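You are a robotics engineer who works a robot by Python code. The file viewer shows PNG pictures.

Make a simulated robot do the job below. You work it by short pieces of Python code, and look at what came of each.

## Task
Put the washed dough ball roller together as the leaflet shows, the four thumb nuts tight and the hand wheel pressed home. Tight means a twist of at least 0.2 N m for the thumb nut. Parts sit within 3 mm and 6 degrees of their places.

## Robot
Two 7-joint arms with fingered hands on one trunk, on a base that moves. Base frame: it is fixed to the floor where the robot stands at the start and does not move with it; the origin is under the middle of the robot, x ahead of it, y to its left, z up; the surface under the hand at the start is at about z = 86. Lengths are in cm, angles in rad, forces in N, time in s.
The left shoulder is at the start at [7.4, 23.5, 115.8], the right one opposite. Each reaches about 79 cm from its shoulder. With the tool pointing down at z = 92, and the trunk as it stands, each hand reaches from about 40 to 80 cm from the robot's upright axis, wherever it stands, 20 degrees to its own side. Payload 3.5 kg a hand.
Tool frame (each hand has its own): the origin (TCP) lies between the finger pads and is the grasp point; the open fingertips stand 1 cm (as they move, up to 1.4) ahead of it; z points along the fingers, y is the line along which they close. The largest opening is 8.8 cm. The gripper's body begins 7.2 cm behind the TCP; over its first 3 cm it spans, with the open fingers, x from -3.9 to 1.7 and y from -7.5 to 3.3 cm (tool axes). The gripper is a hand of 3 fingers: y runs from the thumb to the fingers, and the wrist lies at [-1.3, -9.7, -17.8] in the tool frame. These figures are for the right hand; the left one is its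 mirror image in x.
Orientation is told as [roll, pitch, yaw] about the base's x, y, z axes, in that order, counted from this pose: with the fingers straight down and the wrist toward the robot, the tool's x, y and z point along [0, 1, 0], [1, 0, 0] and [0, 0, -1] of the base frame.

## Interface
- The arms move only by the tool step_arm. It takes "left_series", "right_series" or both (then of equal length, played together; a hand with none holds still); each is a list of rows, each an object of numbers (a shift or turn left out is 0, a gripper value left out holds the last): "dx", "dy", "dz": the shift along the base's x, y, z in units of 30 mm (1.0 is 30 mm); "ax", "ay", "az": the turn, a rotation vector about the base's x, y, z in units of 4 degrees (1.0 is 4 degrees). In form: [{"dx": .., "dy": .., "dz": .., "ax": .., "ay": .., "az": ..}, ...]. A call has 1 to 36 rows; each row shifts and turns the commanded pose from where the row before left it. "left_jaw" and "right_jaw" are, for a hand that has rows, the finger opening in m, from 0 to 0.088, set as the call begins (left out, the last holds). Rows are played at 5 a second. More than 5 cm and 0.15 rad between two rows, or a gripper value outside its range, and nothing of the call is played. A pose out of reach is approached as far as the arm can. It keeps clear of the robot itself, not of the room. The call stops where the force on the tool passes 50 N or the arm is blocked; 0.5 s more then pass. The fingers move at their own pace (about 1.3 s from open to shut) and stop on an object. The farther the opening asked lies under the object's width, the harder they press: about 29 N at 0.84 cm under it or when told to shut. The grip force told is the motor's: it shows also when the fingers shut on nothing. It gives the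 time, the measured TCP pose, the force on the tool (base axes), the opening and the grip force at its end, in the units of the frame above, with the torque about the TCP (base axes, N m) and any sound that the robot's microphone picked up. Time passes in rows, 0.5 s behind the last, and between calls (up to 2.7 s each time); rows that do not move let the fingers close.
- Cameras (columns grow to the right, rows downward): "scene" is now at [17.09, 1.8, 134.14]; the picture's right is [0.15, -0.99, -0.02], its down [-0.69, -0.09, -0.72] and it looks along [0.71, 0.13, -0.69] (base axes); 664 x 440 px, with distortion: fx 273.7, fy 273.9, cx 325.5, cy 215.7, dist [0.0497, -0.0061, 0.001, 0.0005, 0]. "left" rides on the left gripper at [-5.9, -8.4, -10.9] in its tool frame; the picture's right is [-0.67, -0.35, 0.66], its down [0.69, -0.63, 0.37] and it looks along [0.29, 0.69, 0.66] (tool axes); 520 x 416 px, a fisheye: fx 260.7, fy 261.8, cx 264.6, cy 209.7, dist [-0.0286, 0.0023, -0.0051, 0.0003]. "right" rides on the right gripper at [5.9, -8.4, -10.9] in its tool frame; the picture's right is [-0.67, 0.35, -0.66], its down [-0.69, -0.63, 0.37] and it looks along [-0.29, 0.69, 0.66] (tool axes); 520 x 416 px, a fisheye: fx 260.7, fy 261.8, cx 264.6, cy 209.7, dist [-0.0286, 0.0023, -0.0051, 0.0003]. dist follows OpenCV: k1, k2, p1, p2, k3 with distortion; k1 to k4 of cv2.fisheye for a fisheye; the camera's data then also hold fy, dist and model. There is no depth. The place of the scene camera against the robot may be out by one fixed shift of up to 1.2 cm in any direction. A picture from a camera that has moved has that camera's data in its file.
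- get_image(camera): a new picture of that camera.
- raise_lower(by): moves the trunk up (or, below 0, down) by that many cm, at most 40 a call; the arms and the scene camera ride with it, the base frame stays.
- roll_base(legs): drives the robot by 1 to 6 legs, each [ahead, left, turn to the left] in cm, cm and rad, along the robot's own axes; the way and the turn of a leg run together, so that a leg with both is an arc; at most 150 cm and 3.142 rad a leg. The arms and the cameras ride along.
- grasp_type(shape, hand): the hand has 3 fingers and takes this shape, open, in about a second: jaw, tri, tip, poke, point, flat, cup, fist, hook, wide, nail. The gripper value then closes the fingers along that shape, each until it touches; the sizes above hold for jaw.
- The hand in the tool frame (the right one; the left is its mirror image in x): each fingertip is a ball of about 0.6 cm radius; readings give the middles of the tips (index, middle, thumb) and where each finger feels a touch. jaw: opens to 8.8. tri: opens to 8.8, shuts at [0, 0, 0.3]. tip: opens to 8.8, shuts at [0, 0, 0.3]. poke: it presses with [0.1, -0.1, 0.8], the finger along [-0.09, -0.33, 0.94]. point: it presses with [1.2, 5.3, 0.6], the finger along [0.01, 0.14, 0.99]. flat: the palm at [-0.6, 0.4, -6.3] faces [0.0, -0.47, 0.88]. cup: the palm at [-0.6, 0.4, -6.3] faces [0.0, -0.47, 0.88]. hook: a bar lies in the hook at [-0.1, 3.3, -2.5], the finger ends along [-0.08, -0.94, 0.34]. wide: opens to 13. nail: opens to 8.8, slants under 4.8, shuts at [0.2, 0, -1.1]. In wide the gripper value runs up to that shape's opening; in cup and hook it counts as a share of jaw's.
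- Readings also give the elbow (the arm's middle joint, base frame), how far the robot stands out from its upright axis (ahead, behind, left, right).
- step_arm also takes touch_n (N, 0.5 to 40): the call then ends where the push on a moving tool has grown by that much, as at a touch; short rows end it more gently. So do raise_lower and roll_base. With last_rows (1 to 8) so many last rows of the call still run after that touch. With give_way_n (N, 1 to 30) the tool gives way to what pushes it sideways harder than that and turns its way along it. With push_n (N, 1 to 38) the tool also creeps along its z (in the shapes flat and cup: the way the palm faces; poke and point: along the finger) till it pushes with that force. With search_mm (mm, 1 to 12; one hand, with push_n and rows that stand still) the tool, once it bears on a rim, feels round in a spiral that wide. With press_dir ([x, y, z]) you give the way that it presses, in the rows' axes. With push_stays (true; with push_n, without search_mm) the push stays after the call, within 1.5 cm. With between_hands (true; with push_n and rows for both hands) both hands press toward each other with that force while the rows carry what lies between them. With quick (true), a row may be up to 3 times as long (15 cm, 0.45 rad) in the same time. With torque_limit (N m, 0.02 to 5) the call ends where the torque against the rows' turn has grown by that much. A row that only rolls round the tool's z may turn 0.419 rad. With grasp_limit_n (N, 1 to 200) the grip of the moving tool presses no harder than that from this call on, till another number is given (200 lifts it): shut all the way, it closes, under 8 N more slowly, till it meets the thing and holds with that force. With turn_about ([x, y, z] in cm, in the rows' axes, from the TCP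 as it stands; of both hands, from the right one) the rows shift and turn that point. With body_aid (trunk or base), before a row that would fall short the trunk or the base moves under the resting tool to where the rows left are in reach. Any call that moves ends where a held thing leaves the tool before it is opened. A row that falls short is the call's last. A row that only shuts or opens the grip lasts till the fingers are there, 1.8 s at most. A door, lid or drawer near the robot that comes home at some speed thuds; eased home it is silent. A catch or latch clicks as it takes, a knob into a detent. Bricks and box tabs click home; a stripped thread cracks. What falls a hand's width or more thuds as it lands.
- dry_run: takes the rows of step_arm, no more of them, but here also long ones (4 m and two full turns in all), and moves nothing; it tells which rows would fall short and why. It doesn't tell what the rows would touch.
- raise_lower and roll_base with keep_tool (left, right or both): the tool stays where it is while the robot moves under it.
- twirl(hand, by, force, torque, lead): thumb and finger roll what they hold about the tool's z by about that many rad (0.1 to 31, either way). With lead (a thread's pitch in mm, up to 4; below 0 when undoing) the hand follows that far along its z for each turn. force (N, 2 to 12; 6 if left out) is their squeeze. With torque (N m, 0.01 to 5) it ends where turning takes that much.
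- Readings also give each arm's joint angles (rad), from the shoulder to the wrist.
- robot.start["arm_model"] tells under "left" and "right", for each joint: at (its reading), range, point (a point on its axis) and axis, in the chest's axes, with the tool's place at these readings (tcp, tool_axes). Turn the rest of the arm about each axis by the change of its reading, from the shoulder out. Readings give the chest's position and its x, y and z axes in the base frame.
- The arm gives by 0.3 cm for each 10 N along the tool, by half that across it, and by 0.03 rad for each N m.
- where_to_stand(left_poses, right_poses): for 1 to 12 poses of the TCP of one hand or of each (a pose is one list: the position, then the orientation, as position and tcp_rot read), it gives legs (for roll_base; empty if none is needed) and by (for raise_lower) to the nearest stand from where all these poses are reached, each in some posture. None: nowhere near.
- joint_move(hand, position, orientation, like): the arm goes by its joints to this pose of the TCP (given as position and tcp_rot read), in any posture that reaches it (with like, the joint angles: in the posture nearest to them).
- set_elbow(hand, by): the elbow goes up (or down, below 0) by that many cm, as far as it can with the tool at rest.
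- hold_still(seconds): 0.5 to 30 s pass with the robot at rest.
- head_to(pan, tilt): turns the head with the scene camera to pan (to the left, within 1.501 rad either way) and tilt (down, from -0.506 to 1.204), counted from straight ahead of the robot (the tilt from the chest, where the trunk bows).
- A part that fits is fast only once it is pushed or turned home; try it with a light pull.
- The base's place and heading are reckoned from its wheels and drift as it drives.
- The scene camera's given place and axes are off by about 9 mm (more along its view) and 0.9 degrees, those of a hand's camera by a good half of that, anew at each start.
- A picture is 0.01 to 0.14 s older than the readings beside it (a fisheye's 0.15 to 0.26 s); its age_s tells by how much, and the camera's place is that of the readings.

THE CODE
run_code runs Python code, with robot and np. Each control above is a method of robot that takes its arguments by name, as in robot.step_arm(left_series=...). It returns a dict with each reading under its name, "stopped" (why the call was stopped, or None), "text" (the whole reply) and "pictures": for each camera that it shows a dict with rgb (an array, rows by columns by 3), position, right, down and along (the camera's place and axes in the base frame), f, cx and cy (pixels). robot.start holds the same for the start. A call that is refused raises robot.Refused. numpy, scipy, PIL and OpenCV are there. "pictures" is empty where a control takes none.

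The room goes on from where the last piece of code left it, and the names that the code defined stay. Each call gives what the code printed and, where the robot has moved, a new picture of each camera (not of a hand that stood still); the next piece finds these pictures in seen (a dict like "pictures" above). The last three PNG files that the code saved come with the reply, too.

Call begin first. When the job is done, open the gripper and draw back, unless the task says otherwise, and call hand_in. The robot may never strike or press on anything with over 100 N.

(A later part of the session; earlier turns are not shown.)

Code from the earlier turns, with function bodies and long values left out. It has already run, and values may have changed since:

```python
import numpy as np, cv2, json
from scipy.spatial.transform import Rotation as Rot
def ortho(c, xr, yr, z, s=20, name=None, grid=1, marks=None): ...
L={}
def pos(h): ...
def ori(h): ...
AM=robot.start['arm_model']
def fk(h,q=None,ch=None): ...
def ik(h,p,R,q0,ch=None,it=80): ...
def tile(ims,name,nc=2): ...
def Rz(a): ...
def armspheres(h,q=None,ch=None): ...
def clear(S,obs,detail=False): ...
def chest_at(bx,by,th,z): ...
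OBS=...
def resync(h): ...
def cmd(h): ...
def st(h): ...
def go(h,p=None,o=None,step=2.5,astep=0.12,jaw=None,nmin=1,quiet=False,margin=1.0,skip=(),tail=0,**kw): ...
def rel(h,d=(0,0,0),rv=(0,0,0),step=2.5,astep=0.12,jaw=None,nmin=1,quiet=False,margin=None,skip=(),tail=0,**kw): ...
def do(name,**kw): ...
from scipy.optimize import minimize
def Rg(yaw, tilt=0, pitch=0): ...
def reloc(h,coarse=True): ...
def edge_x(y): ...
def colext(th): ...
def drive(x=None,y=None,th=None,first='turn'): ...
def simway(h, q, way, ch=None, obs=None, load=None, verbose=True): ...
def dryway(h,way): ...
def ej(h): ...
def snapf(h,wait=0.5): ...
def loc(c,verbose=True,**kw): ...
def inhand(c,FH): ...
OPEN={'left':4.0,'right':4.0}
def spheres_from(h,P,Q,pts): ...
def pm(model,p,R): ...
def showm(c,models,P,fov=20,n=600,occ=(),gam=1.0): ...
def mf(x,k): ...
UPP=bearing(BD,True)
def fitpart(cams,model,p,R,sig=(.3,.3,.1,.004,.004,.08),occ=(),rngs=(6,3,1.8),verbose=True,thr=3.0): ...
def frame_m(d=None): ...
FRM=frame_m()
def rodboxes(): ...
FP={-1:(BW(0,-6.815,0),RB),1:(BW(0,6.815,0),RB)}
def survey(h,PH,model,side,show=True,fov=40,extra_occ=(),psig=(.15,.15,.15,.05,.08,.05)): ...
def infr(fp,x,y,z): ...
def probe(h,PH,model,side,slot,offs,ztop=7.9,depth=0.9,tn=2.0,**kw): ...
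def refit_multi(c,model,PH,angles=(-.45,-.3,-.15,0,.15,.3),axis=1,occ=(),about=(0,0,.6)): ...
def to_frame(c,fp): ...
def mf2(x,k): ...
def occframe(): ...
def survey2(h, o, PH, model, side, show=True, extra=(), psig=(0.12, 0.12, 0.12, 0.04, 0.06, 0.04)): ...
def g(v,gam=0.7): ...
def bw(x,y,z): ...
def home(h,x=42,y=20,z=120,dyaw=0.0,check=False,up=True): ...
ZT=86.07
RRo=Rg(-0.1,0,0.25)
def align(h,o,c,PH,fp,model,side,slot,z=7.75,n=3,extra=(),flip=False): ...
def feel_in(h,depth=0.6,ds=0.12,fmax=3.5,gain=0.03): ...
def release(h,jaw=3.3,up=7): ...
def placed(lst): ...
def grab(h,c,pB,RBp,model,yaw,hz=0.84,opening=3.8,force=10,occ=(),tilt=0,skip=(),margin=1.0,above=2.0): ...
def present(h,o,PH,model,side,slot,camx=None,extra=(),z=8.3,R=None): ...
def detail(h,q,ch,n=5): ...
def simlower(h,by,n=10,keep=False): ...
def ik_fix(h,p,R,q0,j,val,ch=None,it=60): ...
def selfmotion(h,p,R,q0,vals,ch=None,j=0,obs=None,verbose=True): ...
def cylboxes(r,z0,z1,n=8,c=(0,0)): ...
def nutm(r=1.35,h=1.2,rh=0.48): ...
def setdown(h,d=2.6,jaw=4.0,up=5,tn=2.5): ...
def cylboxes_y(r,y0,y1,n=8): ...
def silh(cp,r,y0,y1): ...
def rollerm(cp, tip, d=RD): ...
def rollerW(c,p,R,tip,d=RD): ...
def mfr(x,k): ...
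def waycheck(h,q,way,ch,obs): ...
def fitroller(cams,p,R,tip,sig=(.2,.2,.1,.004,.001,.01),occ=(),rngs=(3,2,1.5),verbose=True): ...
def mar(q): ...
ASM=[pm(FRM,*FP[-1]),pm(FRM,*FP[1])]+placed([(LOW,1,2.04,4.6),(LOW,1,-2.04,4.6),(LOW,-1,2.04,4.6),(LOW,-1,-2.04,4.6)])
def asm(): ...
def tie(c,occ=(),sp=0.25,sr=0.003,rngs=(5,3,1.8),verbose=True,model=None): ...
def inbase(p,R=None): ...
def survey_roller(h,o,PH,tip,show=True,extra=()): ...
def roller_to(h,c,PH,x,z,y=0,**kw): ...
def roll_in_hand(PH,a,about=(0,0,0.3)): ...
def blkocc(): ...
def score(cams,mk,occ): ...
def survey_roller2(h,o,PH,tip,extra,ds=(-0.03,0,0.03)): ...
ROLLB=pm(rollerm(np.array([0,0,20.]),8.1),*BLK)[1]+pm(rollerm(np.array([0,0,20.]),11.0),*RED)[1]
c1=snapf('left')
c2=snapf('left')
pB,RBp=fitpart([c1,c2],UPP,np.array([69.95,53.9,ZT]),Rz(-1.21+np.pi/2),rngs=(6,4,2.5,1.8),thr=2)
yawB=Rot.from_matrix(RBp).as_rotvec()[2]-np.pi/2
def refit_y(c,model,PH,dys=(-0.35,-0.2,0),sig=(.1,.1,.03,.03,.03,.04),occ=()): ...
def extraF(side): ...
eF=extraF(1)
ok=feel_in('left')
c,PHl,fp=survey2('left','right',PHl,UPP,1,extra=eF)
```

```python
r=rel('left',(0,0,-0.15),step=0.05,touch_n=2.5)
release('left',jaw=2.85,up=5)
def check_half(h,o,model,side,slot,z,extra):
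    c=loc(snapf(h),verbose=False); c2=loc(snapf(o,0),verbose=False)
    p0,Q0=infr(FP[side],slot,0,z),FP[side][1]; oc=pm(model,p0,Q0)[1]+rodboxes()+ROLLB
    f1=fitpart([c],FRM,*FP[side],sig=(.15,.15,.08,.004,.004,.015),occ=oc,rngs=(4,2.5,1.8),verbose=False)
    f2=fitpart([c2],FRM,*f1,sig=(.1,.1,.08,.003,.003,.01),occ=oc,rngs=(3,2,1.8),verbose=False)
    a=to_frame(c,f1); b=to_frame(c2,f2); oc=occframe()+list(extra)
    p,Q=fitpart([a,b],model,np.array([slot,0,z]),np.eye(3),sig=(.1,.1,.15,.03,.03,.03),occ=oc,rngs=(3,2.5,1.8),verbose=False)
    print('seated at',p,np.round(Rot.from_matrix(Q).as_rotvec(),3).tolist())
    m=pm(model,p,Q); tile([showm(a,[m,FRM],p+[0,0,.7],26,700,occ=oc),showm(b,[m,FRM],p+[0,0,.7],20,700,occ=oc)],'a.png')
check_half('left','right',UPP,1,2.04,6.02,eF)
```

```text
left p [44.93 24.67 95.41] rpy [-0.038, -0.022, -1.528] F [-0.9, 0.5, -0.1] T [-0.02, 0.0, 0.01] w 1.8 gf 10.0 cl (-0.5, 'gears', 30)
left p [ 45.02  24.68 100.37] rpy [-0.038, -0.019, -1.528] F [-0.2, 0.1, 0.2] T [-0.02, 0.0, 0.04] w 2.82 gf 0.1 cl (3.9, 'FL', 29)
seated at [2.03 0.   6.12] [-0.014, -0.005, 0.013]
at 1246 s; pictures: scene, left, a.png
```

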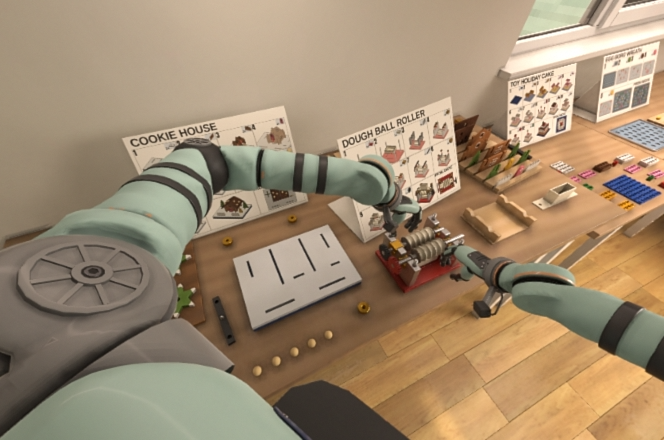

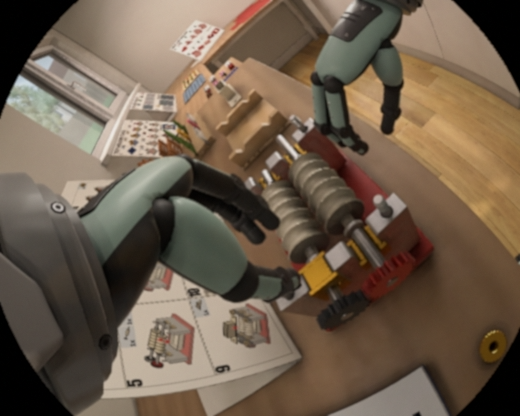

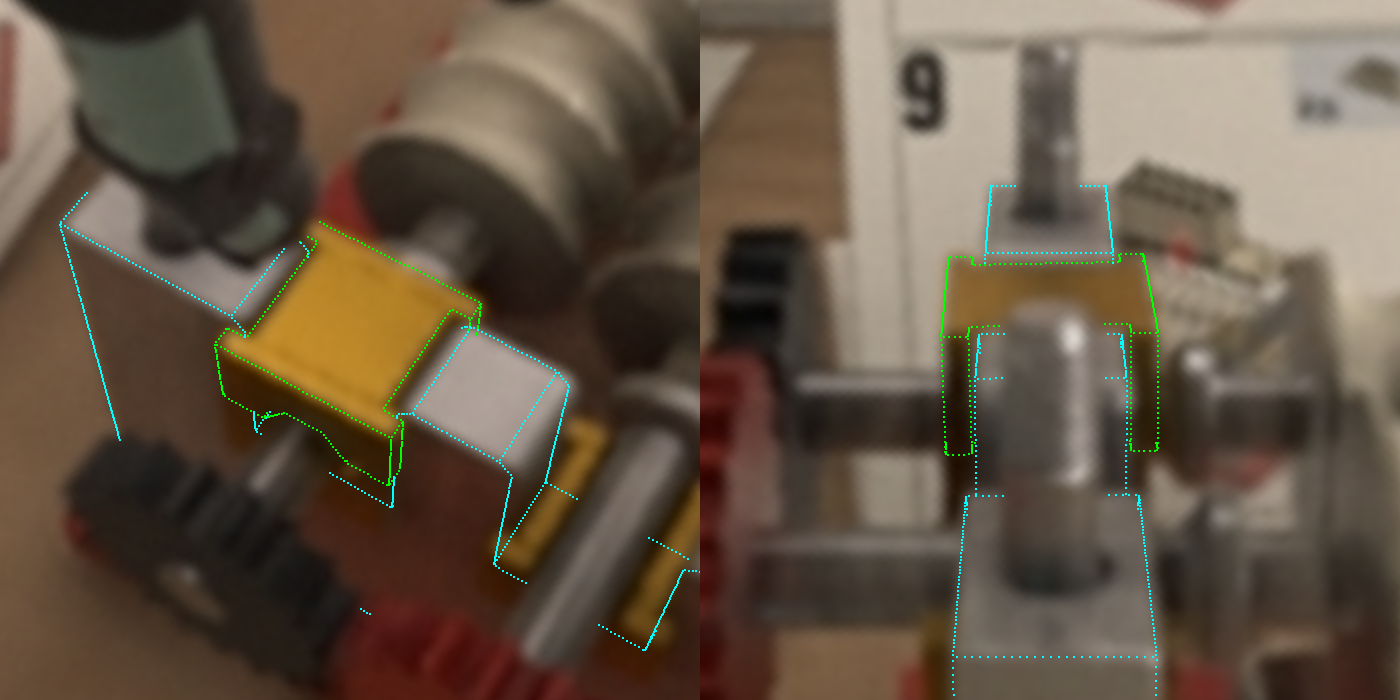

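```python
ASM+=placed([(UPP,1,2.03,6.1)])
po=pos('right'); go('right',po+[-7,0,0],RRo,quiet=True,margin=0.8); go('right',po+[-7,0,12],RRo,quiet=True); home('right',x=45,z=118); home('left',x=45,z=118)
print({k:(np.round(v[0],1).tolist(),np.round(v[2],1).tolist()) for k,v in OBS.items() if k.startswith('rack') or k in('strip','sill','leaf3','gusR','frack')})
def plan2(h,p,yawr,tiltr=(0,0),pitchr=(0,0),thr=None,byr=(-70,80),zr=(115,137),n=8,obs=None,gap=2.0,q4=0.45,seed=0,fam=(1,-1),pen=1.0):
    obs=obs or OBS; rg=np.array(AM[h]['range']); rng=np.random.default_rng(seed); sg=1 if h=='right' else -1
    thr=thr or (sorted((sg*1.0,sg*1.75)))
    B=[[a+.12,b-.12] for a,b in rg]; B[3][0]=q4
    if fam: B[4]=[0.1,B[4][1]]; B[5]=[B[5][0],-0.25]
    B+=[byr,tuple(thr),zr,yawr,tiltr,pitchr,(-20,5)]
    B=np.array(B,float); sc=np.r_[np.ones(7),20,1,20,1,1,1,5]
    def ev(y):
        x=y*sc; ch=chest_at(edge_x(x[7])-gap-colext(x[8]),x[7],x[8],x[9]); P,Q,pts,axs=fk(h,x[:7],ch); return x,P,Q,pts
    def eq(y):
        x,P,Q,pts=ev(y); return np.r_[(P-p)/10,Rot.from_matrix(Q@Rg(*x[10:13]).T).as_rotvec()]
    def iq(y):
        x,P,Q,pts=ev(y); d=clear(spheres_from(h,P,Q,pts)[:27],obs,True); return (np.array([v[0] for v in d.values()])-x[13])/10
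    out=[]
    for k in range(n):
        x0=rng.uniform(B[:,0],B[:,1]); x0[:7]=[rng.uniform(0,1.2),1.6,rng.uniform(-1.5,-.3),0.9,1.5,-1,rng.uniform(-1,2.5)]; x0[7]=np.clip(p[1]-sg*20,*byr); x0[13]=-5
        ch=chest_at(edge_x(x0[7])-gap-colext(x0[8]),x0[7],x0[8],x0[9]); x0[:7],_=ik(h,p,Rg(*x0[10:13]),x0[:7],ch,20); x0=np.clip(x0,B[:,0],B[:,1])
        s=minimize(lambda y:-y[13]+pen*(y[11]**2+2*y[12]**2),x0/sc,method='SLSQP',bounds=B/sc[:,None],constraints=[dict(type='eq',fun=eq),dict(type='ineq',fun=iq)],options=dict(maxiter=50))
        if np.abs(eq(s.x)).max()<0.01:
            x,P,Q,pts=ev(s.x); S=spheres_from(h,P,Q,pts); out.append((clear(S[:27],obs),clear(S[27:],obs),x,s.fun))
    out.sort(key=lambda o:o[3])
    for c,c2,x,f in out[:2]: print('  ',c,c2,'q',x[:7],'by %.1f th %.2f z %.1f yaw %.2f tilt %.2f pitch %.2f'%tuple(x[7:13]))
    if not out: print('   none')
    return out
OPEN['right']=3.8
for nm,p,ys in(('B5',(85.8,-2.9,87.3),(0.48,2.05,-1.09)),('B7',(92.3,-36.2,87.3),(-0.78,0.79,2.36)),('B8',(95.9,-43.5,87.3),(1.6,0.03))):
    for y in ys:
        print(nm,y); plan2('right',np.array(p),(y,y),tiltr=(-.6,.6),pitchr=(-.15,.15),n=4)
```

```text
right p [ 12.74  11.35 118.12] rpy [0.003, 0.006, -1.014] F [0.5, -0.3, -0.1] T [-0.01, 0.02, 0.03] w 1.83 gf 0.1 cl (31.5, 'NR', 29)
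   q [1.644, 1.318, -1.501, 2.182, 1.534, -1.386, 1.756] elbow [-21.82  17.82 141.1 ]
left p [ 46.52  32.6  117.98] rpy [0.002, -0.003, -1.017] F [-0.1, 0.2, -0.7] T [-0.01, 0.05, 0.0] w 2.82 gf 0.1 cl (18.2, 'gusL', 29)
   q [1.339, 1.274, -1.127, 2.187, 1.564, -1.607, 1.752] elbow [ 57.41  66.33 135.75]
{'leaf3': ([87.0, -81.7, 89.6], [22.0, 14.8, 0.2]), 'rack0': ([70.9, -32.4, 87.0], [16.0, 12.0, 1.0]), 'rack1': ([62.7, -33.8, 90.0], [6.8, 11.5, 4.0]), 'rack2': ([76.9, -32.2, 90.8], [5.0, 11.0, 4.8]), 'rack3': ([85.5, -33.8, 90.6], [0.5, 7.0, 4.6]), 'strip': ([96.0, -7.0, 86.6], [2.0, 12.6, 0.6]), 'frack': ([90.6, 16.2, 87.0], [5.0, 5.5, 1.0]), 'gusR': ([70.1, -2.5, 97.0], [4.6, 0.8, 11.0]), 'sill': ([100.2, -130.5, 102.5], [5.8, 69.5, 3.5])}
B5 0.48
   (4.4, 'gusR', 25) (3.7, 'strip', 0) q [ 0.04  1.6  -0.68  1.06  2.74 -0.32  0.14] by -41.9 th 1.60 z 119.2 yaw 0.48 tilt 0.55 pitch -0.10
   (4.4, 'strip', 23) (3.7, 'strip', 0) q [-0.47  1.24  0.14  1.12  2.21 -0.54  0.21] by -25.6 th 1.51 z 123.6 yaw 0.48 tilt 0.55 pitch -0.10
B5 2.05
   (5.0, 'wall', 19) (6.2, 'strip', 3) q [ 0.13  1.32  0.29  0.61  2.36 -1.7  -0.97] by -36.0 th 1.59 z 115.0 yaw 2.05 tilt -0.02 pitch -0.00
   (5.0, 'wall', 19) (6.2, 'strip', 3) q [-0.08  1.32  0.39  0.74  2.43 -1.69 -0.98] by -30.4 th 1.55 z 115.0 yaw 2.05 tilt -0.02 pitch -0.00
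B5 -1.09
   (1.4, 'leaf', 14) (5.1, 'strip', 0) q [ 0.03  1.67 -1.75  1.06  2.72 -0.79  1.76] by 5.5 th 1.59 z 127.7 yaw -1.09 tilt -0.24 pitch -0.15
   (-3.3, 'leaf', 15) (6.0, 'strip', 2) q [-0.39  1.01  0.19  0.88  1.18 -1.62  2.65] by -15.7 th 1.75 z 134.1 yaw -1.09 tilt 0.04 pitch -0.02
B7 -0.78
   (3.1, 'rack3', 21) (2.7, 'rack0', 3) q [-0.23  1.46 -0.67  0.47  2.24 -1.43  1.74] by -46.7 th 1.75 z 122.3 yaw -0.78 tilt -0.29 pitch -0.15
   (3.1, 'wall', 23) (2.7, 'rack0', 3) q [ 0.85  1.38 -1.01  0.45  1.89 -1.86  1.97] by -51.2 th 1.38 z 115.0 yaw -0.78 tilt -0.29 pitch -0.15
B7 0.79
   (2.8, 'rack3', 24) (2.2, 'rack0', 3) q [ 0.58  1.55 -0.97  0.66  2.73 -0.99 -0.15] by -59.6 th 1.36 z 115.1 yaw 0.79 tilt 0.24 pitch -0.15
   (2.8, 'rack3', 24) (2.2, 'rack0', 3) q [-0.41  1.44 -0.16  0.75  2.74 -0.84 -0.32] by -56.3 th 1.59 z 121.8 yaw 0.79 tilt 0.24 pitch -0.15
B7 2.36
   (0.8, 'rack3', 23) (1.5, 'rack0', 0) q [-0.16  1.24  1.11  0.45  1.99 -2.15 -1.43] by -49.9 th 1.59 z 115.0 yaw 2.36 tilt -0.19 pitch -0.15
   (0.8, 'rack3', 23) (1.5, 'rack0', 0) q [-0.31  1.28  0.84  0.45  2.3  -2.02 -1.51] by -48.8 th 1.59 z 115.0 yaw 2.36 tilt -0.19 pitch -0.15
B8 1.6
   (4.7, 'rack3', 23) (4.5, 'wall', 2) q [ 0.    1.04  0.73  0.75  1.42 -1.17 -0.93] by -70.0 th 1.59 z 121.8 yaw 1.60 tilt -0.37 pitch -0.12
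   (4.7, 'rack3', 23) (4.5, 'wall', 2) q [ 0.47  1.21  0.07  0.66  1.79 -1.21 -1.05] by -54.7 th 1.16 z 116.5 yaw 1.60 tilt -0.37 pitch -0.12
B8 0.03
   (1.3, 'wall', 23) (1.2, 'wall', 0) q [ 0.61  1.21 -1.49  0.53  1.46 -0.4   1.52] by -64.5 th 1.39 z 129.4 yaw 0.03 tilt 0.14 pitch 0.09
   (1.3, 'wall', 23) (1.2, 'wall', 0) q [ 0.49  1.17 -1.63  0.46  1.59 -0.25  1.53] by -63.0 th 1.47 z 133.0 yaw 0.03 tilt 0.14 pitch 0.09
at 1255 s; pictures: scene, right, left
```

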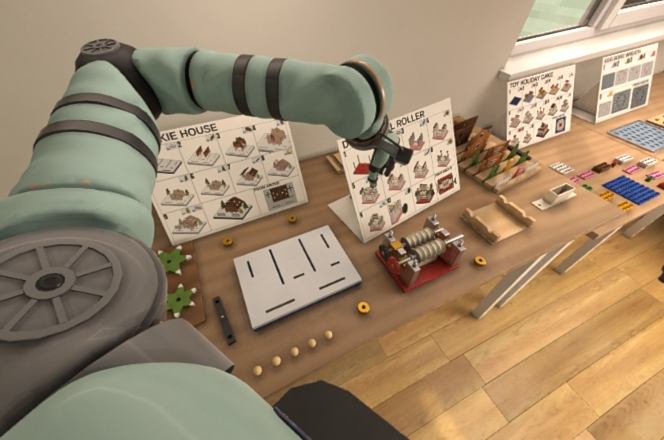

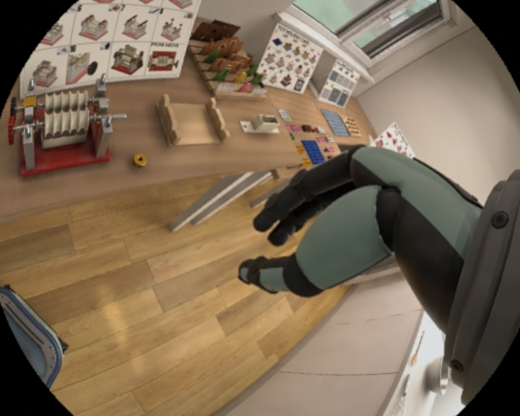

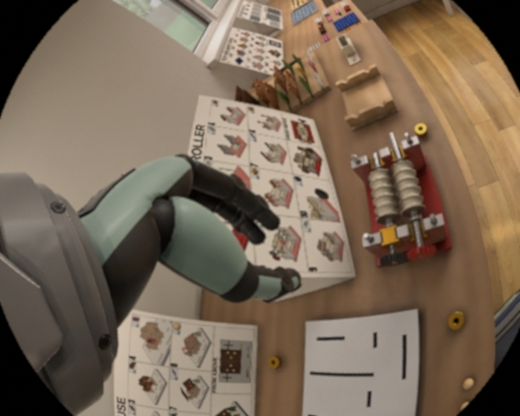

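```python
drive(-4,55,0.0,first='move'); drive(-4,-35,0.0); do('head_to',pan=-1.2,tilt=0.6)
drive(0,-35,1.58); do('raise_lower',by=134-L['chest position'][2]); reloc('scene')
drive(edge_x(-35)-colext(1.58)-2.3,-35,1.58); reloc('scene'); st('right'); ej('right')
dryway('right',[((60,0,122),Rg(1.6)),((80,-6,120),Rg(1.9)),((86,-4,116),Rg(2.05))])
```

```text
base [-3.93 54.91 -0.03] gap 17.3 None
base [ -4.53 -37.18   0.  ] gap 20.4 None
base [  0.18 -34.79   1.6 ] gap 15.1 None
reloc scene n 178 rms 0.11 [ 0.69  1.42 -0.02] [-0.15  0.06  1.31]
W [-0.7473, 1.4953, -0.0172] base [  0.93 -33.58   1.62]
base [ 12.98 -35.24   1.58] gap 2.2 None
reloc scene n 276 rms 0.11 [-0.14  0.13  0.06] [-0.22  0.07 -0.15]
W [-0.7988, 1.6887, -0.0198] base [ 12.6  -35.24   1.57]
right p [ 32.39  10.43 121.46] rpy [0.001, 0.005, 1.573] F [-0.47, -0.09, 0.26] T [-0.01, 0.01, 0.04] w 1.83 gf 0.0 cl (24.7, 'NR', 29)
   q [1.44, 1.283, -1.272, 2.164, 1.548, -1.511, 1.744] elbow [ 59.09 -12.71 141.47]
11 ['every row is in reach']
   [ 60   0 122] (14.7, 'gusR', 30) err 0.0 q [ 1.18  2.18 -1.37  2.14  1.9  -0.77  0.47]
   [ 80  -6 120] (7.5, 'leaf', 29) err 0.0 q [ 1.77  2.12 -2.14  1.28  2.83 -1.22 -0.84]
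   [ 86  -4 116] (8.4, 'leaf', 29) err 0.222 q [ 2.08  2.05 -2.54  1.13  2.83 -1.14 -1.08]
at 1276 s; pictures: scene, right, left
```

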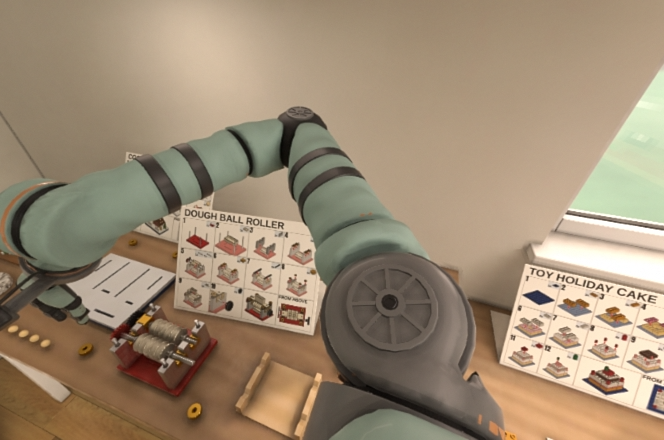

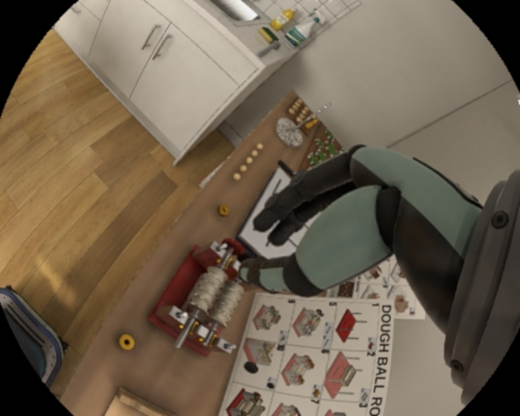

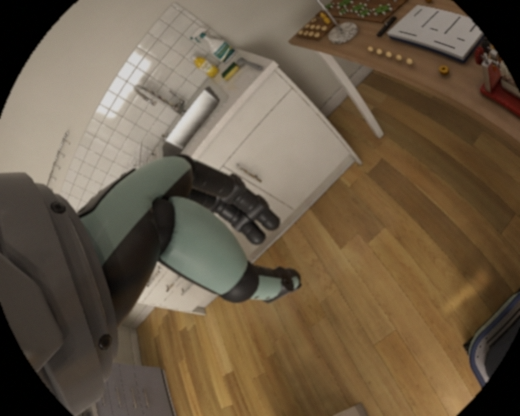

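```python
sm=selfmotion('right',pos('right'),ori('right'),L['right_joint angles'],[1.1,0.8,0.5,0.3])
way=[cmd('right'),((60,3,121),Rg(1.5)),((80,-4,119),Rg(1.6)),((86,-4,114),Rg(2.05))]
for q,e,cl in sm:
    r=waycheck('right',q,way,None,OBS); print(r[:4],r[4][-1],fk('right',r[4][-1])[2][3])
```

```text
[ 1.1   1.14 -0.84  2.14  1.59 -1.83  1.75] e 0.000 (21.2, 'leaf', 7) el [ 58.93 -11.74 133.78]
   [ 0.8   0.76 -0.37  2.12  1.66 -2.41  1.78] e 0.000 (14.3, 'gusR', 7) el [ 53.58 -10.82 122.15]
   [ 0.5   0.19  0.03  2.19  1.59 -2.83  1.67] e 0.402 (14.5, 'rollers', 7) el [ 41.07 -16.07 109.85]
   [ 0.3   0.32  0.02  2.23  1.57 -2.83  1.65] e 0.811 (11.2, 'rack1', 7) el [ 45.82 -21.66 108.02]
(np.float64(0.27), 0.03, 0.53, (6.6, 'leaf', 29)) [ 2.    2.03 -2.54  1.17  2.83 -1.03 -1.13] [ 65.76 -33.67 142.65]
(np.float64(0.0), 0.32, 2.19, (4.5, 'wall', 19)) [ 0.57  1.23  0.92  0.41  1.52 -2.19 -0.78] [ 64.88 -22.45 130.15]
(np.float64(0.001), 0.03, 2.25, (4.5, 'wall', 19)) [ 0.66  1.2   1.18  0.41  1.22 -2.25 -0.8 ] [ 64.49 -21.4  130.19]
(np.float64(0.001), 0.03, 2.25, (4.5, 'wall', 19)) [ 0.66  1.2   1.18  0.41  1.22 -2.25 -0.8 ] [ 64.49 -21.4  130.19]
at 1276 s; pictures: none, as the robot has not moved
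```

```python
do('set_elbow',hand='right',by=-16); ej('right')
do('grasp_type',shape='tip',hand='right')
way=[((60,3,121),Rg(1.5)),((78,-5,119),Rg(1.5)),((84,-4,113),Rg(1.8))]
qs=dryway('right',way)
for p_,R_ in way: go('right',p_,R_,jaw=3.8,quiet=True); ej('right')
st('right'); OPEN['right']=3.8
c1=snapf('right'); ortho(c1,(76,100),(-12,14),ZT+1.2,s=36,name='a.png',grid=1)
q,ch,p=simlower('right',-18)
qs=simway('right',q,[(p,ori('right')),((85.8,-2.9,92),Rg(2.05)),((85.8,-2.9,87.2),Rg(2.05))],ch)
```

```text
q [0.871, 0.92, -0.497, 2.14, 1.639, -2.19, 1.759] elbow [ 56.06 -11.01 126.19]
11 ['every row is in reach']
   [ 60   3 121] (14.1, 'leaf', 29) err 0.0 q [ 0.03  1.13  0.48  2.02  1.74 -1.92  0.91]
   [ 78  -5 119] (6.4, 'leaf', 29) err 0.0 q [-0.09  1.04  0.9   1.55  1.82 -2.    0.28]
   [ 84  -4 113] (6.4, 'leaf', 30) err 0.0 q [ 0.17  1.08  0.84  0.98  1.79 -2.03 -0.36]
   q [0.033, 1.127, 0.483, 2.025, 1.744, -1.927, 0.913] elbow [ 64.81 -30.21 122.85]
   q [-0.094, 1.044, 0.894, 1.559, 1.819, -1.997, 0.281] elbow [ 64.38 -33.99 120.96]
   q [0.168, 1.082, 0.848, 0.979, 1.789, -2.03, -0.363] elbow [ 64.19 -28.2  122.58]
right p [ 84.08  -4.03 112.97] rpy [-0.004, 0.003, 1.801] F [-0.2, 0.5, 1.4] T [0.02, 0.01, -0.03] w 3.62 gf 0.1 cl (8.3, 'leaf', 29)
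lower (3.3, 'leaf', 25) err 0.000 [ 0.1   1.08  0.96  1.08  1.89 -2.05 -0.32]
    [('rack1', 4.1, 7), ('leaf', 4.7, 16), ('rack2', 4.8, 8), ('gusR', 6.8, 23), ('wall', 8.7, 19)] sh [ 37.01 -30.13 115.79] el [ 64.58 -27.98 103.56] wr [ 87.41 -13.17 112.78]
   [85.8 -2.9 92. ] (2.9, 'leaf', 12) err 0.001 q [ 0.36  1.2   0.84  0.59  1.85 -2.12 -0.75]
   [85.8 -2.9 87.2] (2.6, 'leaf', 12) err 0.0 q [ 0.4   1.17  0.81  0.44  1.74 -1.97 -0.95]
at 1286 s; pictures: scene, right, a.png
```

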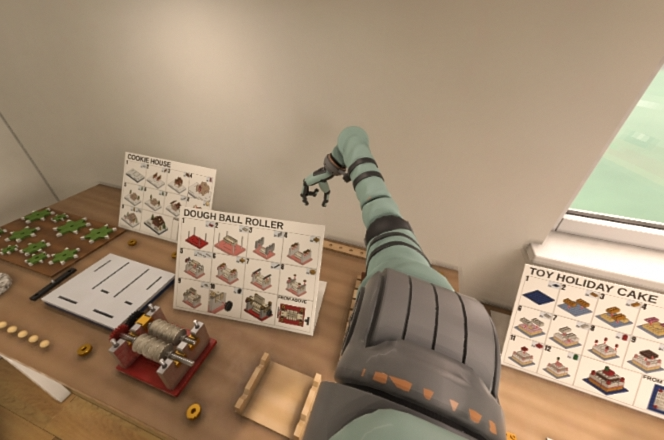

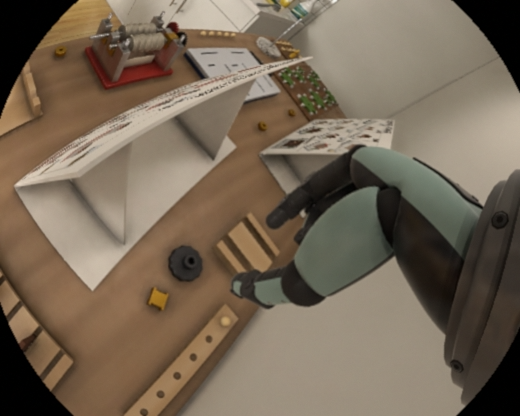

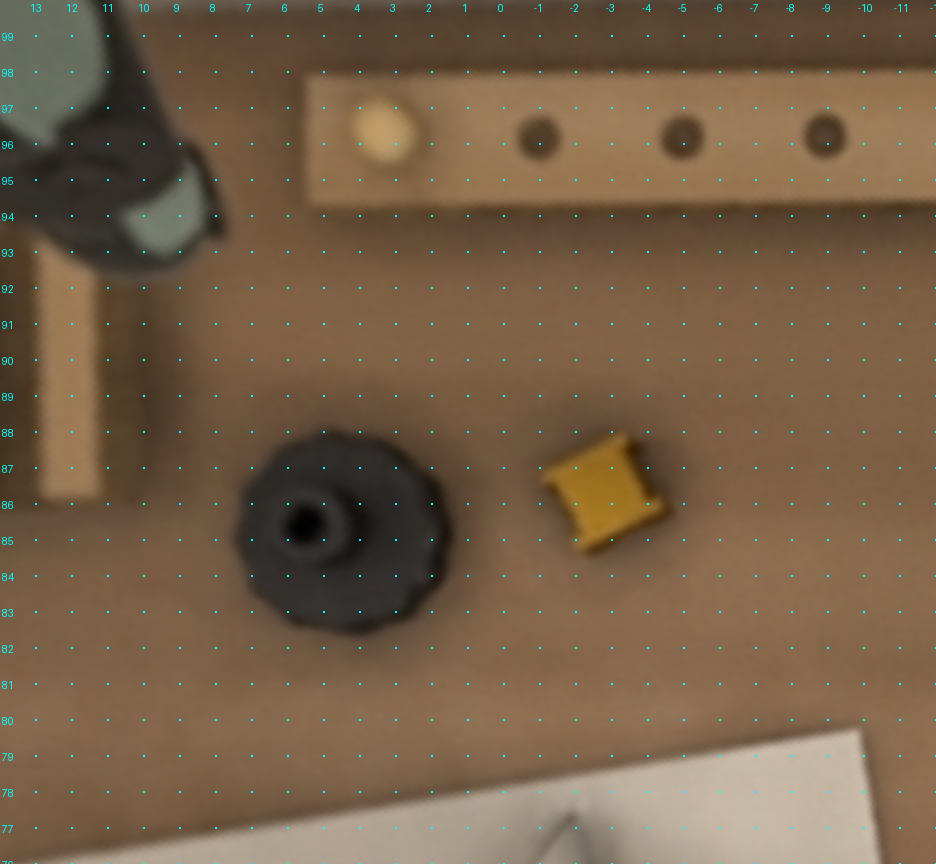

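```python
go('right',(86,-4,113),Rg(1.9),quiet=True)
do('set_elbow',hand='right',by=4); ej('right')
q,ch,p=simlower('right',-17)
qs=simway('right',q,[(p,ori('right')),((86.3,-2.8,92),Rg(2.05)),((86.3,-2.8,87.2),Rg(2.05))],ch); detail('right',qs[-1],ch)
```

```text
q [0.145, 1.365, 0.279, 0.651, 2.257, -1.723, -0.724] elbow [ 66.18 -28.67 130.19]
lower (5.5, 'wall', 19) err 0.001 [-0.03  1.39  0.44  0.77  2.35 -1.69 -0.72]
    [('wall', 5.5, 19), ('leaf', 6.1, 14), ('gusR', 8.7, 23), ('strip', 10.7, 30), ('rack2', 11.5, 25)] sh [ 37.05 -30.82 117.21] el [ 66.89 -29.01 112.64] wr [ 90.58 -12.79 113.77]
   [86.3 -2.8 92. ] (2.9, 'leaf', 13) err 0.0 q [ 0.35  1.34  0.25  0.41  2.28 -1.85 -0.96]
   [86.3 -2.8 87.2] (0.6, 'leaf', 12) err 0.027 q [ 0.58  1.28  0.19  0.09  2.12 -1.8  -1.21]
    [('leaf', 0.6, 12), ('wall', 4.6, 19), ('rack2', 6.1, 25), ('strip', 6.2, 30), ('gusR', 8.1, 23)] sh [ 36.95 -29.65 117.39] el [ 64.66 -18.79 112.01] wr [ 91.42 -10.98 105.04]
at 1288 s; pictures: scene, right
```

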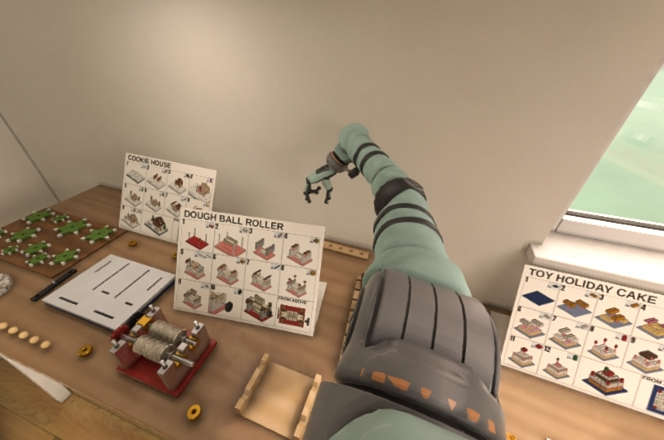

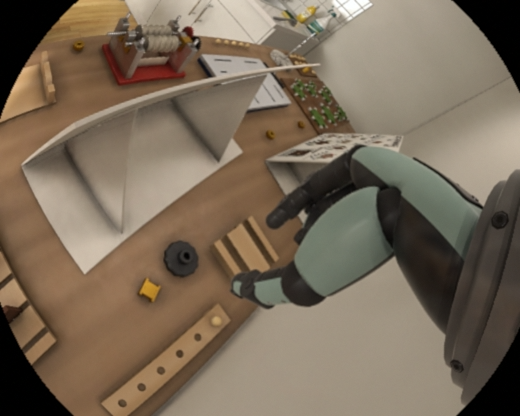

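```python
RB5=Rg(2.05,-0.22)
go('right',(86,-4,113),Rg(1.95,-0.2),quiet=True); ej('right')
q,ch,p=simlower('right',-17)
qs=simway('right',q,[(p,ori('right')),((86.3,-2.8,92),RB5),((86.3,-2.8,87.2),RB5)],ch); detail('right',qs[-1],ch)
if clear(armspheres('right',qs[-1],ch)[:27],OBS)[0]>2.5:
    do('raise_lower',by=-17,touch_n=6); resync('right'); st('right'); ej('right')
    c1=snapf('right')
    go('right',(86.3,-3,91),RB5,step=1.0,touch_n=5,margin=2.0); ej('right')
    c2=snapf('right')
    pB,RBp=fitpart([c1,c2],UPP,np.array([86.3,-2.8,ZT]),Rz(0.48-np.pi/2),rngs=(8,5,3,1.8),thr=2.5)
    print(pB,Rot.from_matrix(RBp).as_rotvec())
    tile([showm(k,[pm(UPP,pB,RBp)],pB,22,700,gam=0.8) for k in(c1,c2)],'a.png')
```

```text
q [-0.199, 1.368, 0.436, 1.0, 2.19, -1.431, -0.808] elbow [ 66.54 -33.82 129.26]
lower (5.3, 'leaf', 25) err 0.000 [-0.33  1.35  0.62  1.08  2.24 -1.42 -0.82]
    [('leaf', 6.3, 17), ('gusR', 7.0, 23), ('wall', 8.8, 19), ('rack2', 9.5, 25), ('strip', 10.8, 30)] sh [ 36.99 -31.3  116.83] el [ 66.77 -33.82 112.17] wr [ 87.33 -13.82 113.71]
   [86.3 -2.8 92. ] (6.0, 'leaf', 16) err 0.0 q [-0.14  1.3   0.48  0.93  2.23 -1.46 -1.  ]
   [86.3 -2.8 87.2] (4.0, 'rack2', 25) err 0.0 q [-0.06  1.23  0.42  0.86  2.17 -1.42 -1.1 ]
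    [('rack2', 4.0, 25), ('strip', 5.8, 30), ('leaf', 6.6, 14), ('gusR', 7.1, 23), ('wall', 7.7, 19)] sh [ 37.02 -30.79 116.68] el [ 65.78 -30.1  107.33] wr [ 88.43 -12.61 104.84]
right p [85.83 -3.98 95.88] rpy [-0.205, 0.005, 1.949] F [0.4, 0.4, 0.6] T [0.0, 0.0, 0.0] w 3.67 gf 0.1 cl (6.4, 'leaf', 16)
   q [-0.229, 1.257, 0.726, 1.091, 2.105, -1.566, -0.745] elbow [ 66.05 -33.25 109.5 ]
right p [86.4  -2.95 90.9 ] rpy [-0.216, 0.002, 2.051] F [0.0, -0.3, 0.3] T [-0.01, -0.02, 0.01] w 3.67 gf 0.1 cl (5.8, 'rack2', 25)
   q [-0.059, 1.201, 0.618, 0.923, 2.079, -1.588, -0.962] elbow [ 65.5  -30.48 107.64]
mfit n 364 of 397 med|r| 0.43 x [0.088, 0.153, -0.004, -0.0, 0.0, -0.011]
[86.48 -2.81 86.07] [-0.   0.  -1.1]
at 1304 s; pictures: scene, right, left, a.png
```

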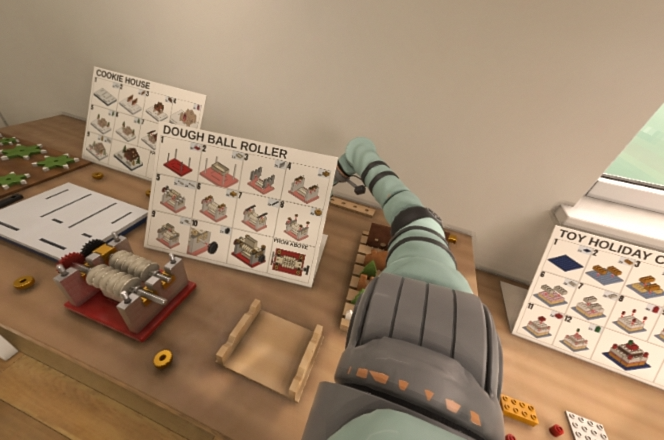

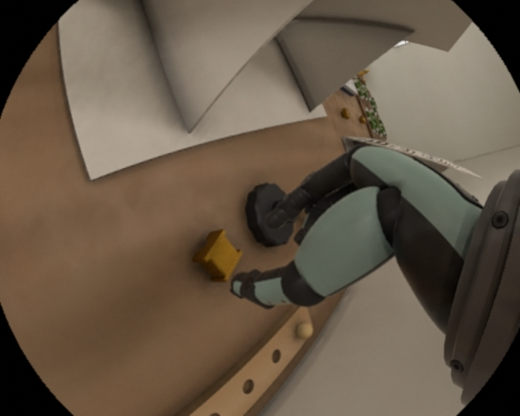

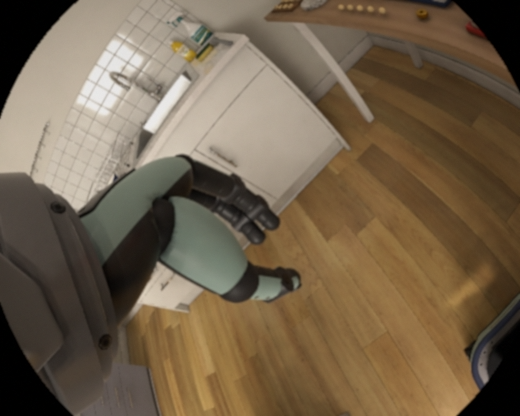

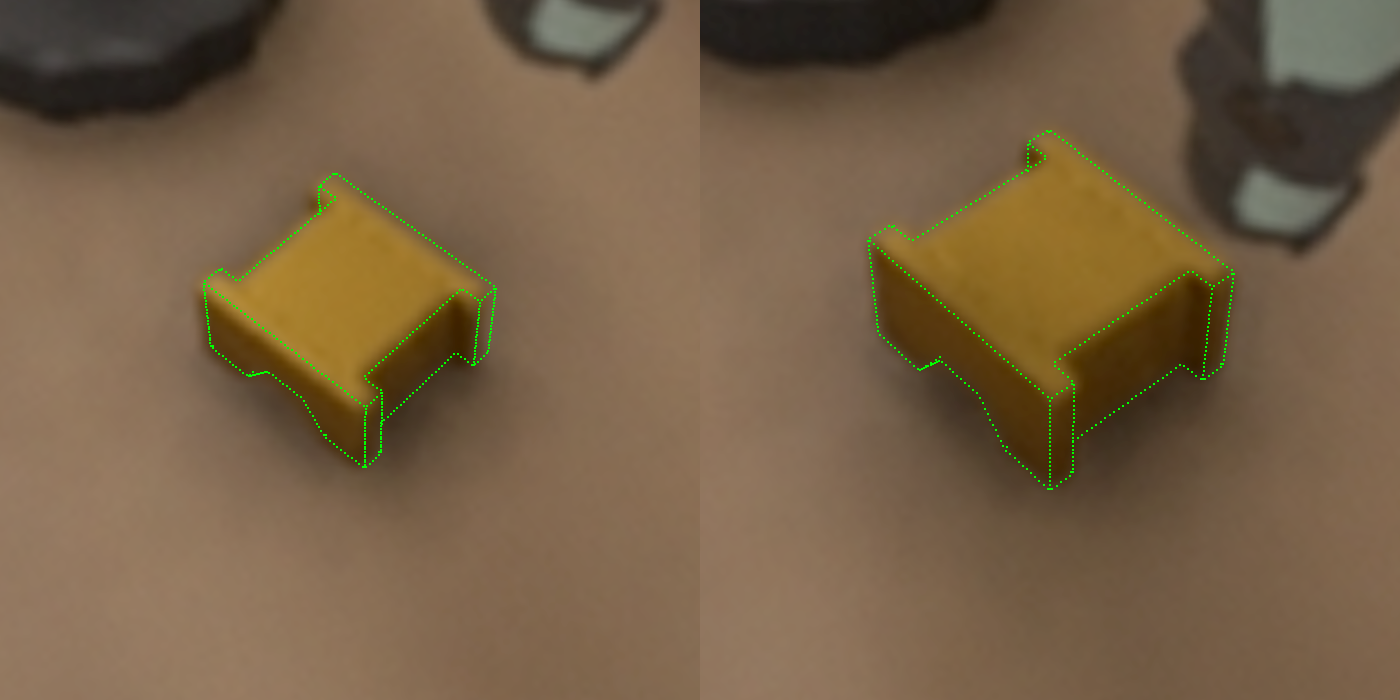

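```python
yawB=Rot.from_matrix(RBp).as_rotvec()[2]+np.pi
PHr=grab('right',c2,pB,RBp,UPP,yawB,hz=0.9,opening=3.6,force=8,tilt=-0.22,margin=1.5)
rel('right',(0,0,3),step=0.5); go('right',(86,-4,96),Rg(1.95,-0.22),step=1.2,touch_n=6,margin=2)
do('raise_lower',by=17); resync('right'); st('right'); ej('right')
RS=Rg(2.6,-0.22)
dryway('right',[((78,-5,119),Rg(1.7,-.22)),((60,3,120),Rg(1.9,-.22)),((52,1.5,106),RS),((52,1.5,87.3),RS)])
```

```text
right p [86.53 -2.75 87.28] rpy [-0.221, -0.007, 2.036] F [0.2, 0.1, 0.3] T [-0.02, 0.0, -0.02] w 3.56 gf 0.1 cl (3.9, 'rack2', 25)
right p [86.54 -2.75 87.29] rpy [-0.221, -0.007, 2.036] F [-0.02, -0.06, -0.03] T [0.04, -0.04, -0.02] w 1.63 gf 7.9 cl (3.9, 'rack2', 25)
   tips [[0.13, 1.28, 0.43], [-0.76, -0.23, -4.84], [-0.01, -1.59, 0.21]] ['right_touch: [[0.18, 0.93, 0.35], -, [-0.02, -1.24, 0.19]]']
mfit n 111 of 132 med|r| 0.25 x [0.096, -0.01, -0.0, -0.002, -0.001, 0.03]
PH [ 0.33 -0.17  1.14]
right p [86.69 -2.66 90.34] rpy [-0.221, -0.007, 2.036] F [-0.1, -0.4, -0.8] T [-0.05, 0.0, -0.01] w 1.63 gf 8.0 cl (5.5, 'rack2', 25)
right p [86.06 -3.93 96.08] rpy [-0.223, 0.002, 1.955] F [-0.1, -1.2, -0.5] T [0.02, -0.03, 0.0] w 1.63 gf 8.5 cl (6.4, 'leaf', 17)
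right p [ 86.    -3.96 112.99] rpy [-0.218, 0.003, 1.951] F [0.6, 0.7, -0.6] T [-0.01, -0.02, -0.02] w 1.63 gf 8.6 cl (8.8, 'wall', 19)
   q [-0.096, 1.248, 0.592, 1.018, 2.005, -1.588, -0.74] elbow [ 65.93 -33.   126.38]
14 ['every row is in reach']
   [ 78  -5 119] (6.6, 'leaf', 29) err 0.0 q [-0.5   1.26  0.82  1.64  1.85 -1.45 -0.08]
   [ 60   3 120] (6.1, 'leaf', 29) err 0.0 q [-0.31  1.51  0.45  2.02  1.74 -1.27  0.32]
   [ 52.    1.5 106. ] (9.1, 'gusR', 30) err 0.0 q [-0.15  1.19  0.06  1.97  1.84 -1.21 -0.54]
   [52.   1.5 87.3] (2.5, 'gusR', 19) err 0.0 q [-0.09  0.8  -0.13  1.54  1.61 -1.04 -1.01]
at 1318 s; pictures: scene, right, left, a.png
```

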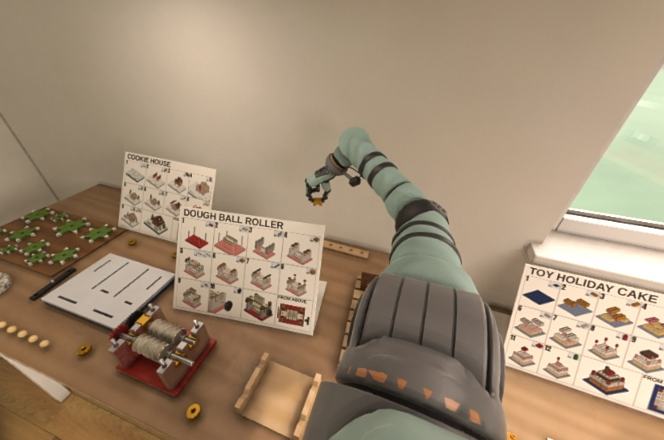

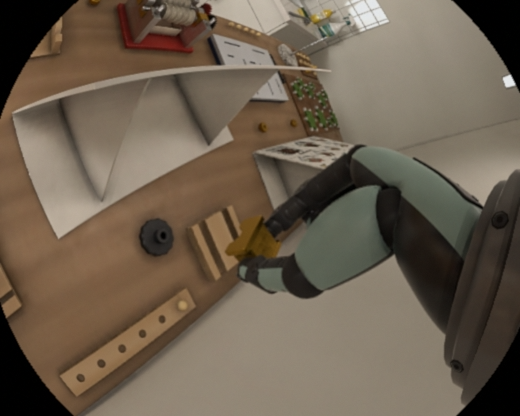

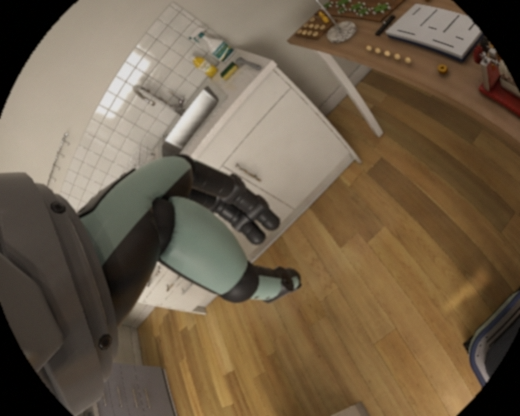

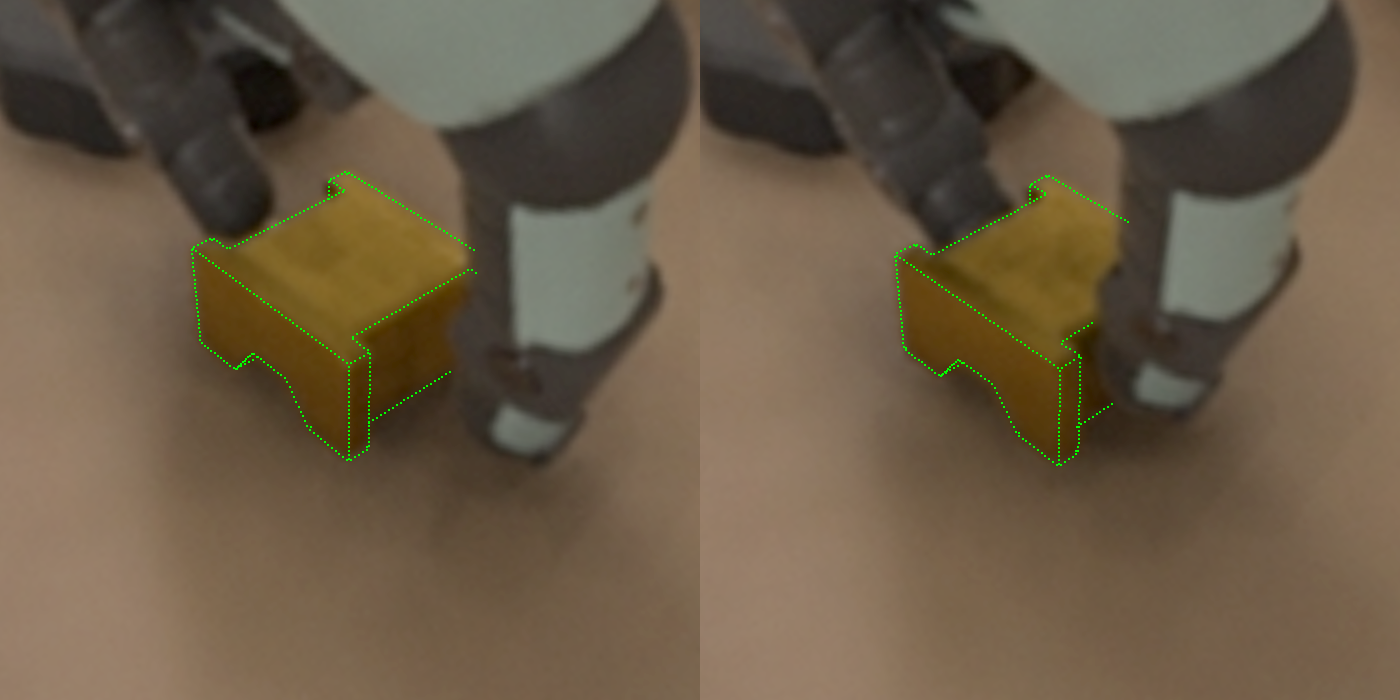

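```python
for p_,R_ in [((78,-5,119),Rg(1.7,-.22)),((60,3,120),Rg(1.9,-.22)),((51,2.5,106),RS)]: go('right',p_,R_,quiet=True)
go('right',(51,2.5,89.2),RS,step=1.5,margin=1.5); ej('right')
c=loc(snapf('right'),verbose=False); PHr=refit_multi(c,UPP,PHr,angles=(-.15,0,.15),axis=0); print(Rot.from_matrix(inhand(c,PHr)[1]).as_euler('xyz'))
pB5=setdown('right',jaw=3.4); print(pB5)
```

```text
right p [50.98  2.41 89.19] rpy [-0.221, -0.001, 2.603] F [0.3, 0.3, -0.9] T [0.0, 0.0, -0.02] w 1.63 gf 8.3 cl (3.2, 'gusR', 19)
   q [-0.073, 0.824, -0.145, 1.597, 1.593, -1.054, -0.935] elbow [ 58.31 -33.03 113.49]
refit 6.11 0
[ 0.02  0.   -0.51]
  >> stopped in row 19 (right hand): the force on the tool changed by as much as was asked; the commanded pose now lies on the row's line, as far along as the tool got
right p [51.14  2.49 87.2 ] rpy [-0.221, -0.001, 2.603] F [-0.5, -0.6, -0.3] T [0.01, 0.0, 0.01] w 1.75 gf 8.6 cl (3.1, 'gusR', 19)
right p [51.    2.64 92.08] rpy [-0.222, 0.0, 2.603] F [0.3, 0.6, -0.1] T [0.01, 0.01, -0.01] w 3.26 gf 0.0 cl (3.4, 'gusR', 19)
[51.17  2.54 87.19]
at 1337 s; pictures: scene, right
```

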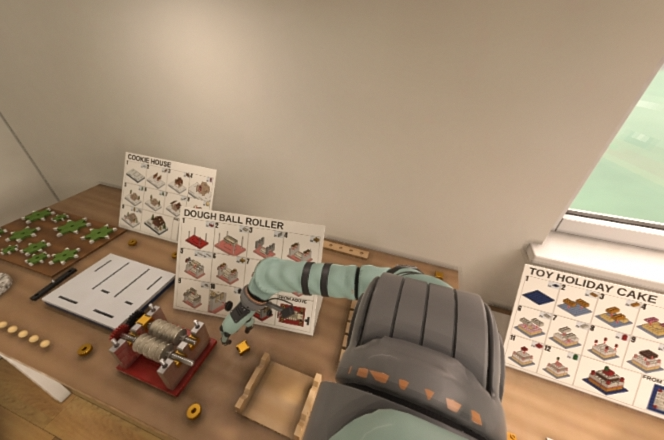

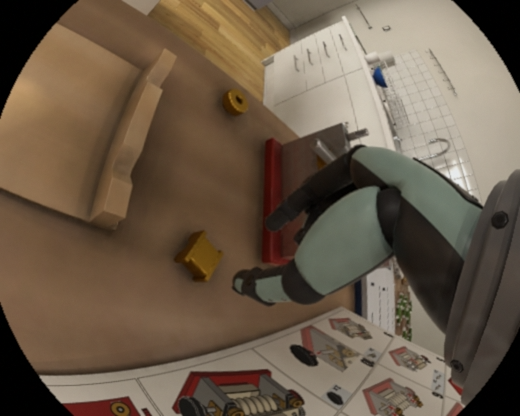

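```python
go('right',(50,2,108),Rg(2.0),quiet=True); ej('right')
o=plan2('right',np.array([85.0,4.4,88.7]),(0.9,2.6),tiltr=(-.4,.4),pitchr=(-.15,.15),byr=(-45,-15),n=8,pen=3)
for z in(116,120):
  ch=chest_at(*L['base'],z)
  for yaw,tl in((1.5,0),(1.8,-0.2),(2.05,-0.3),(1.5,-0.2)):
    q,e=ik('right',(85,4.4,88.7),Rg(yaw,tl),[-0.06,1.23,0.42,0.86,2.17,-1.42,-1.1],ch); print(z,yaw,tl,'%.3f'%e,q); detail('right',q,ch,3)
```

```text
q [-0.119, 1.196, 0.051, 2.115, 1.525, -1.236, 0.384] elbow [ 65.21 -33.08 123.56]
   (3.7, 'leaf', 14) (3.1, 'frack', 2) q [-0.08  1.27  0.41  0.94  2.2  -1.2  -0.56] by -33.9 th 1.59 z 115.0 yaw 1.57 tilt 0.06 pitch 0.15
   (3.7, 'leaf', 13) (3.1, 'frack', 2) q [-0.08  1.27  0.41  0.94  2.2  -1.2  -0.56] by -33.9 th 1.59 z 115.0 yaw 1.58 tilt 0.06 pitch 0.15
116 1.5 0 0.001 [ 0.13  1.32  0.16  0.88  2.01 -1.18 -0.39]
    [('leaf', 0.9, 14), ('gusR', 1.3, 25), ('frack', 2.9, 29)] sh [ 36.73 -30.17 115.57] el [ 65.88 -26.16 108.56] wr [ 85.58  -5.36 106.5 ]
116 1.8 -0.2 0.000 [ 0.09  1.29  0.23  0.94  1.99 -1.2  -0.73]
    [('leaf', 1.0, 14), ('frack', 3.1, 29), ('gusR', 3.2, 25)] sh [ 36.73 -30.24 115.57] el [ 65.76 -26.86 107.78] wr [ 84.98  -5.55 106.39]
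116 2.05 -0.3 0.000 [ 0.13  1.25  0.3   0.88  2.05 -1.32 -1.04]
    [('leaf', 1.5, 14), ('frack', 3.6, 29), ('gusR', 5.8, 25)] sh [ 36.73 -30.16 115.57] el [ 65.44 -26.22 106.92] wr [ 85.89  -6.06 106.07]
116 1.5 -0.2 0.000 [-0.05  1.38  0.15  1.12  1.79 -0.94 -0.29]
    [('gusR', -0.5, 25), ('leaf', -0.2, 15), ('frack', 2.9, 29)] sh [ 36.74 -30.51 115.6 ] el [ 66.38 -28.94 109.84] wr [ 82.03  -5.1  106.39]
120 1.5 0 0.001 [ 0.25  1.22  0.08  0.73  1.94 -1.16 -0.5 ]
    [('leaf', -0.1, 14), ('gusR', 1.3, 25), ('frack', 2.9, 29)] sh [ 36.72 -31.25 119.76] el [ 64.72 -24.72 110.36] wr [ 85.58  -5.35 106.49]
120 1.8 -0.2 0.000 [ 0.2   1.2   0.15  0.8   1.92 -1.17 -0.84]
    [('leaf', 0.1, 14), ('frack', 3.1, 29), ('gusR', 3.2, 25)] sh [ 36.73 -31.34 119.74] el [ 64.66 -25.6  109.67] wr [ 84.98  -5.55 106.39]
120 2.05 -0.3 0.000 [ 0.24  1.17  0.22  0.73  1.99 -1.29 -1.15]
    [('leaf', 0.4, 14), ('frack', 3.6, 29), ('gusR', 5.8, 17)] sh [ 36.72 -31.26 119.75] el [ 64.33 -24.78 109.24] wr [ 85.88  -6.06 106.07]
120 1.5 -0.2 0.000 [ 0.07  1.27  0.06  1.01  1.7  -0.92 -0.36]
    [('leaf', -0.7, 15), ('gusR', -0.5, 25), ('frack', 2.9, 29)] sh [ 36.74 -31.59 119.73] el [ 65.42 -28.12 110.78] wr [ 82.04  -5.1  106.39]
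at 1339 s; pictures: scene, right
```

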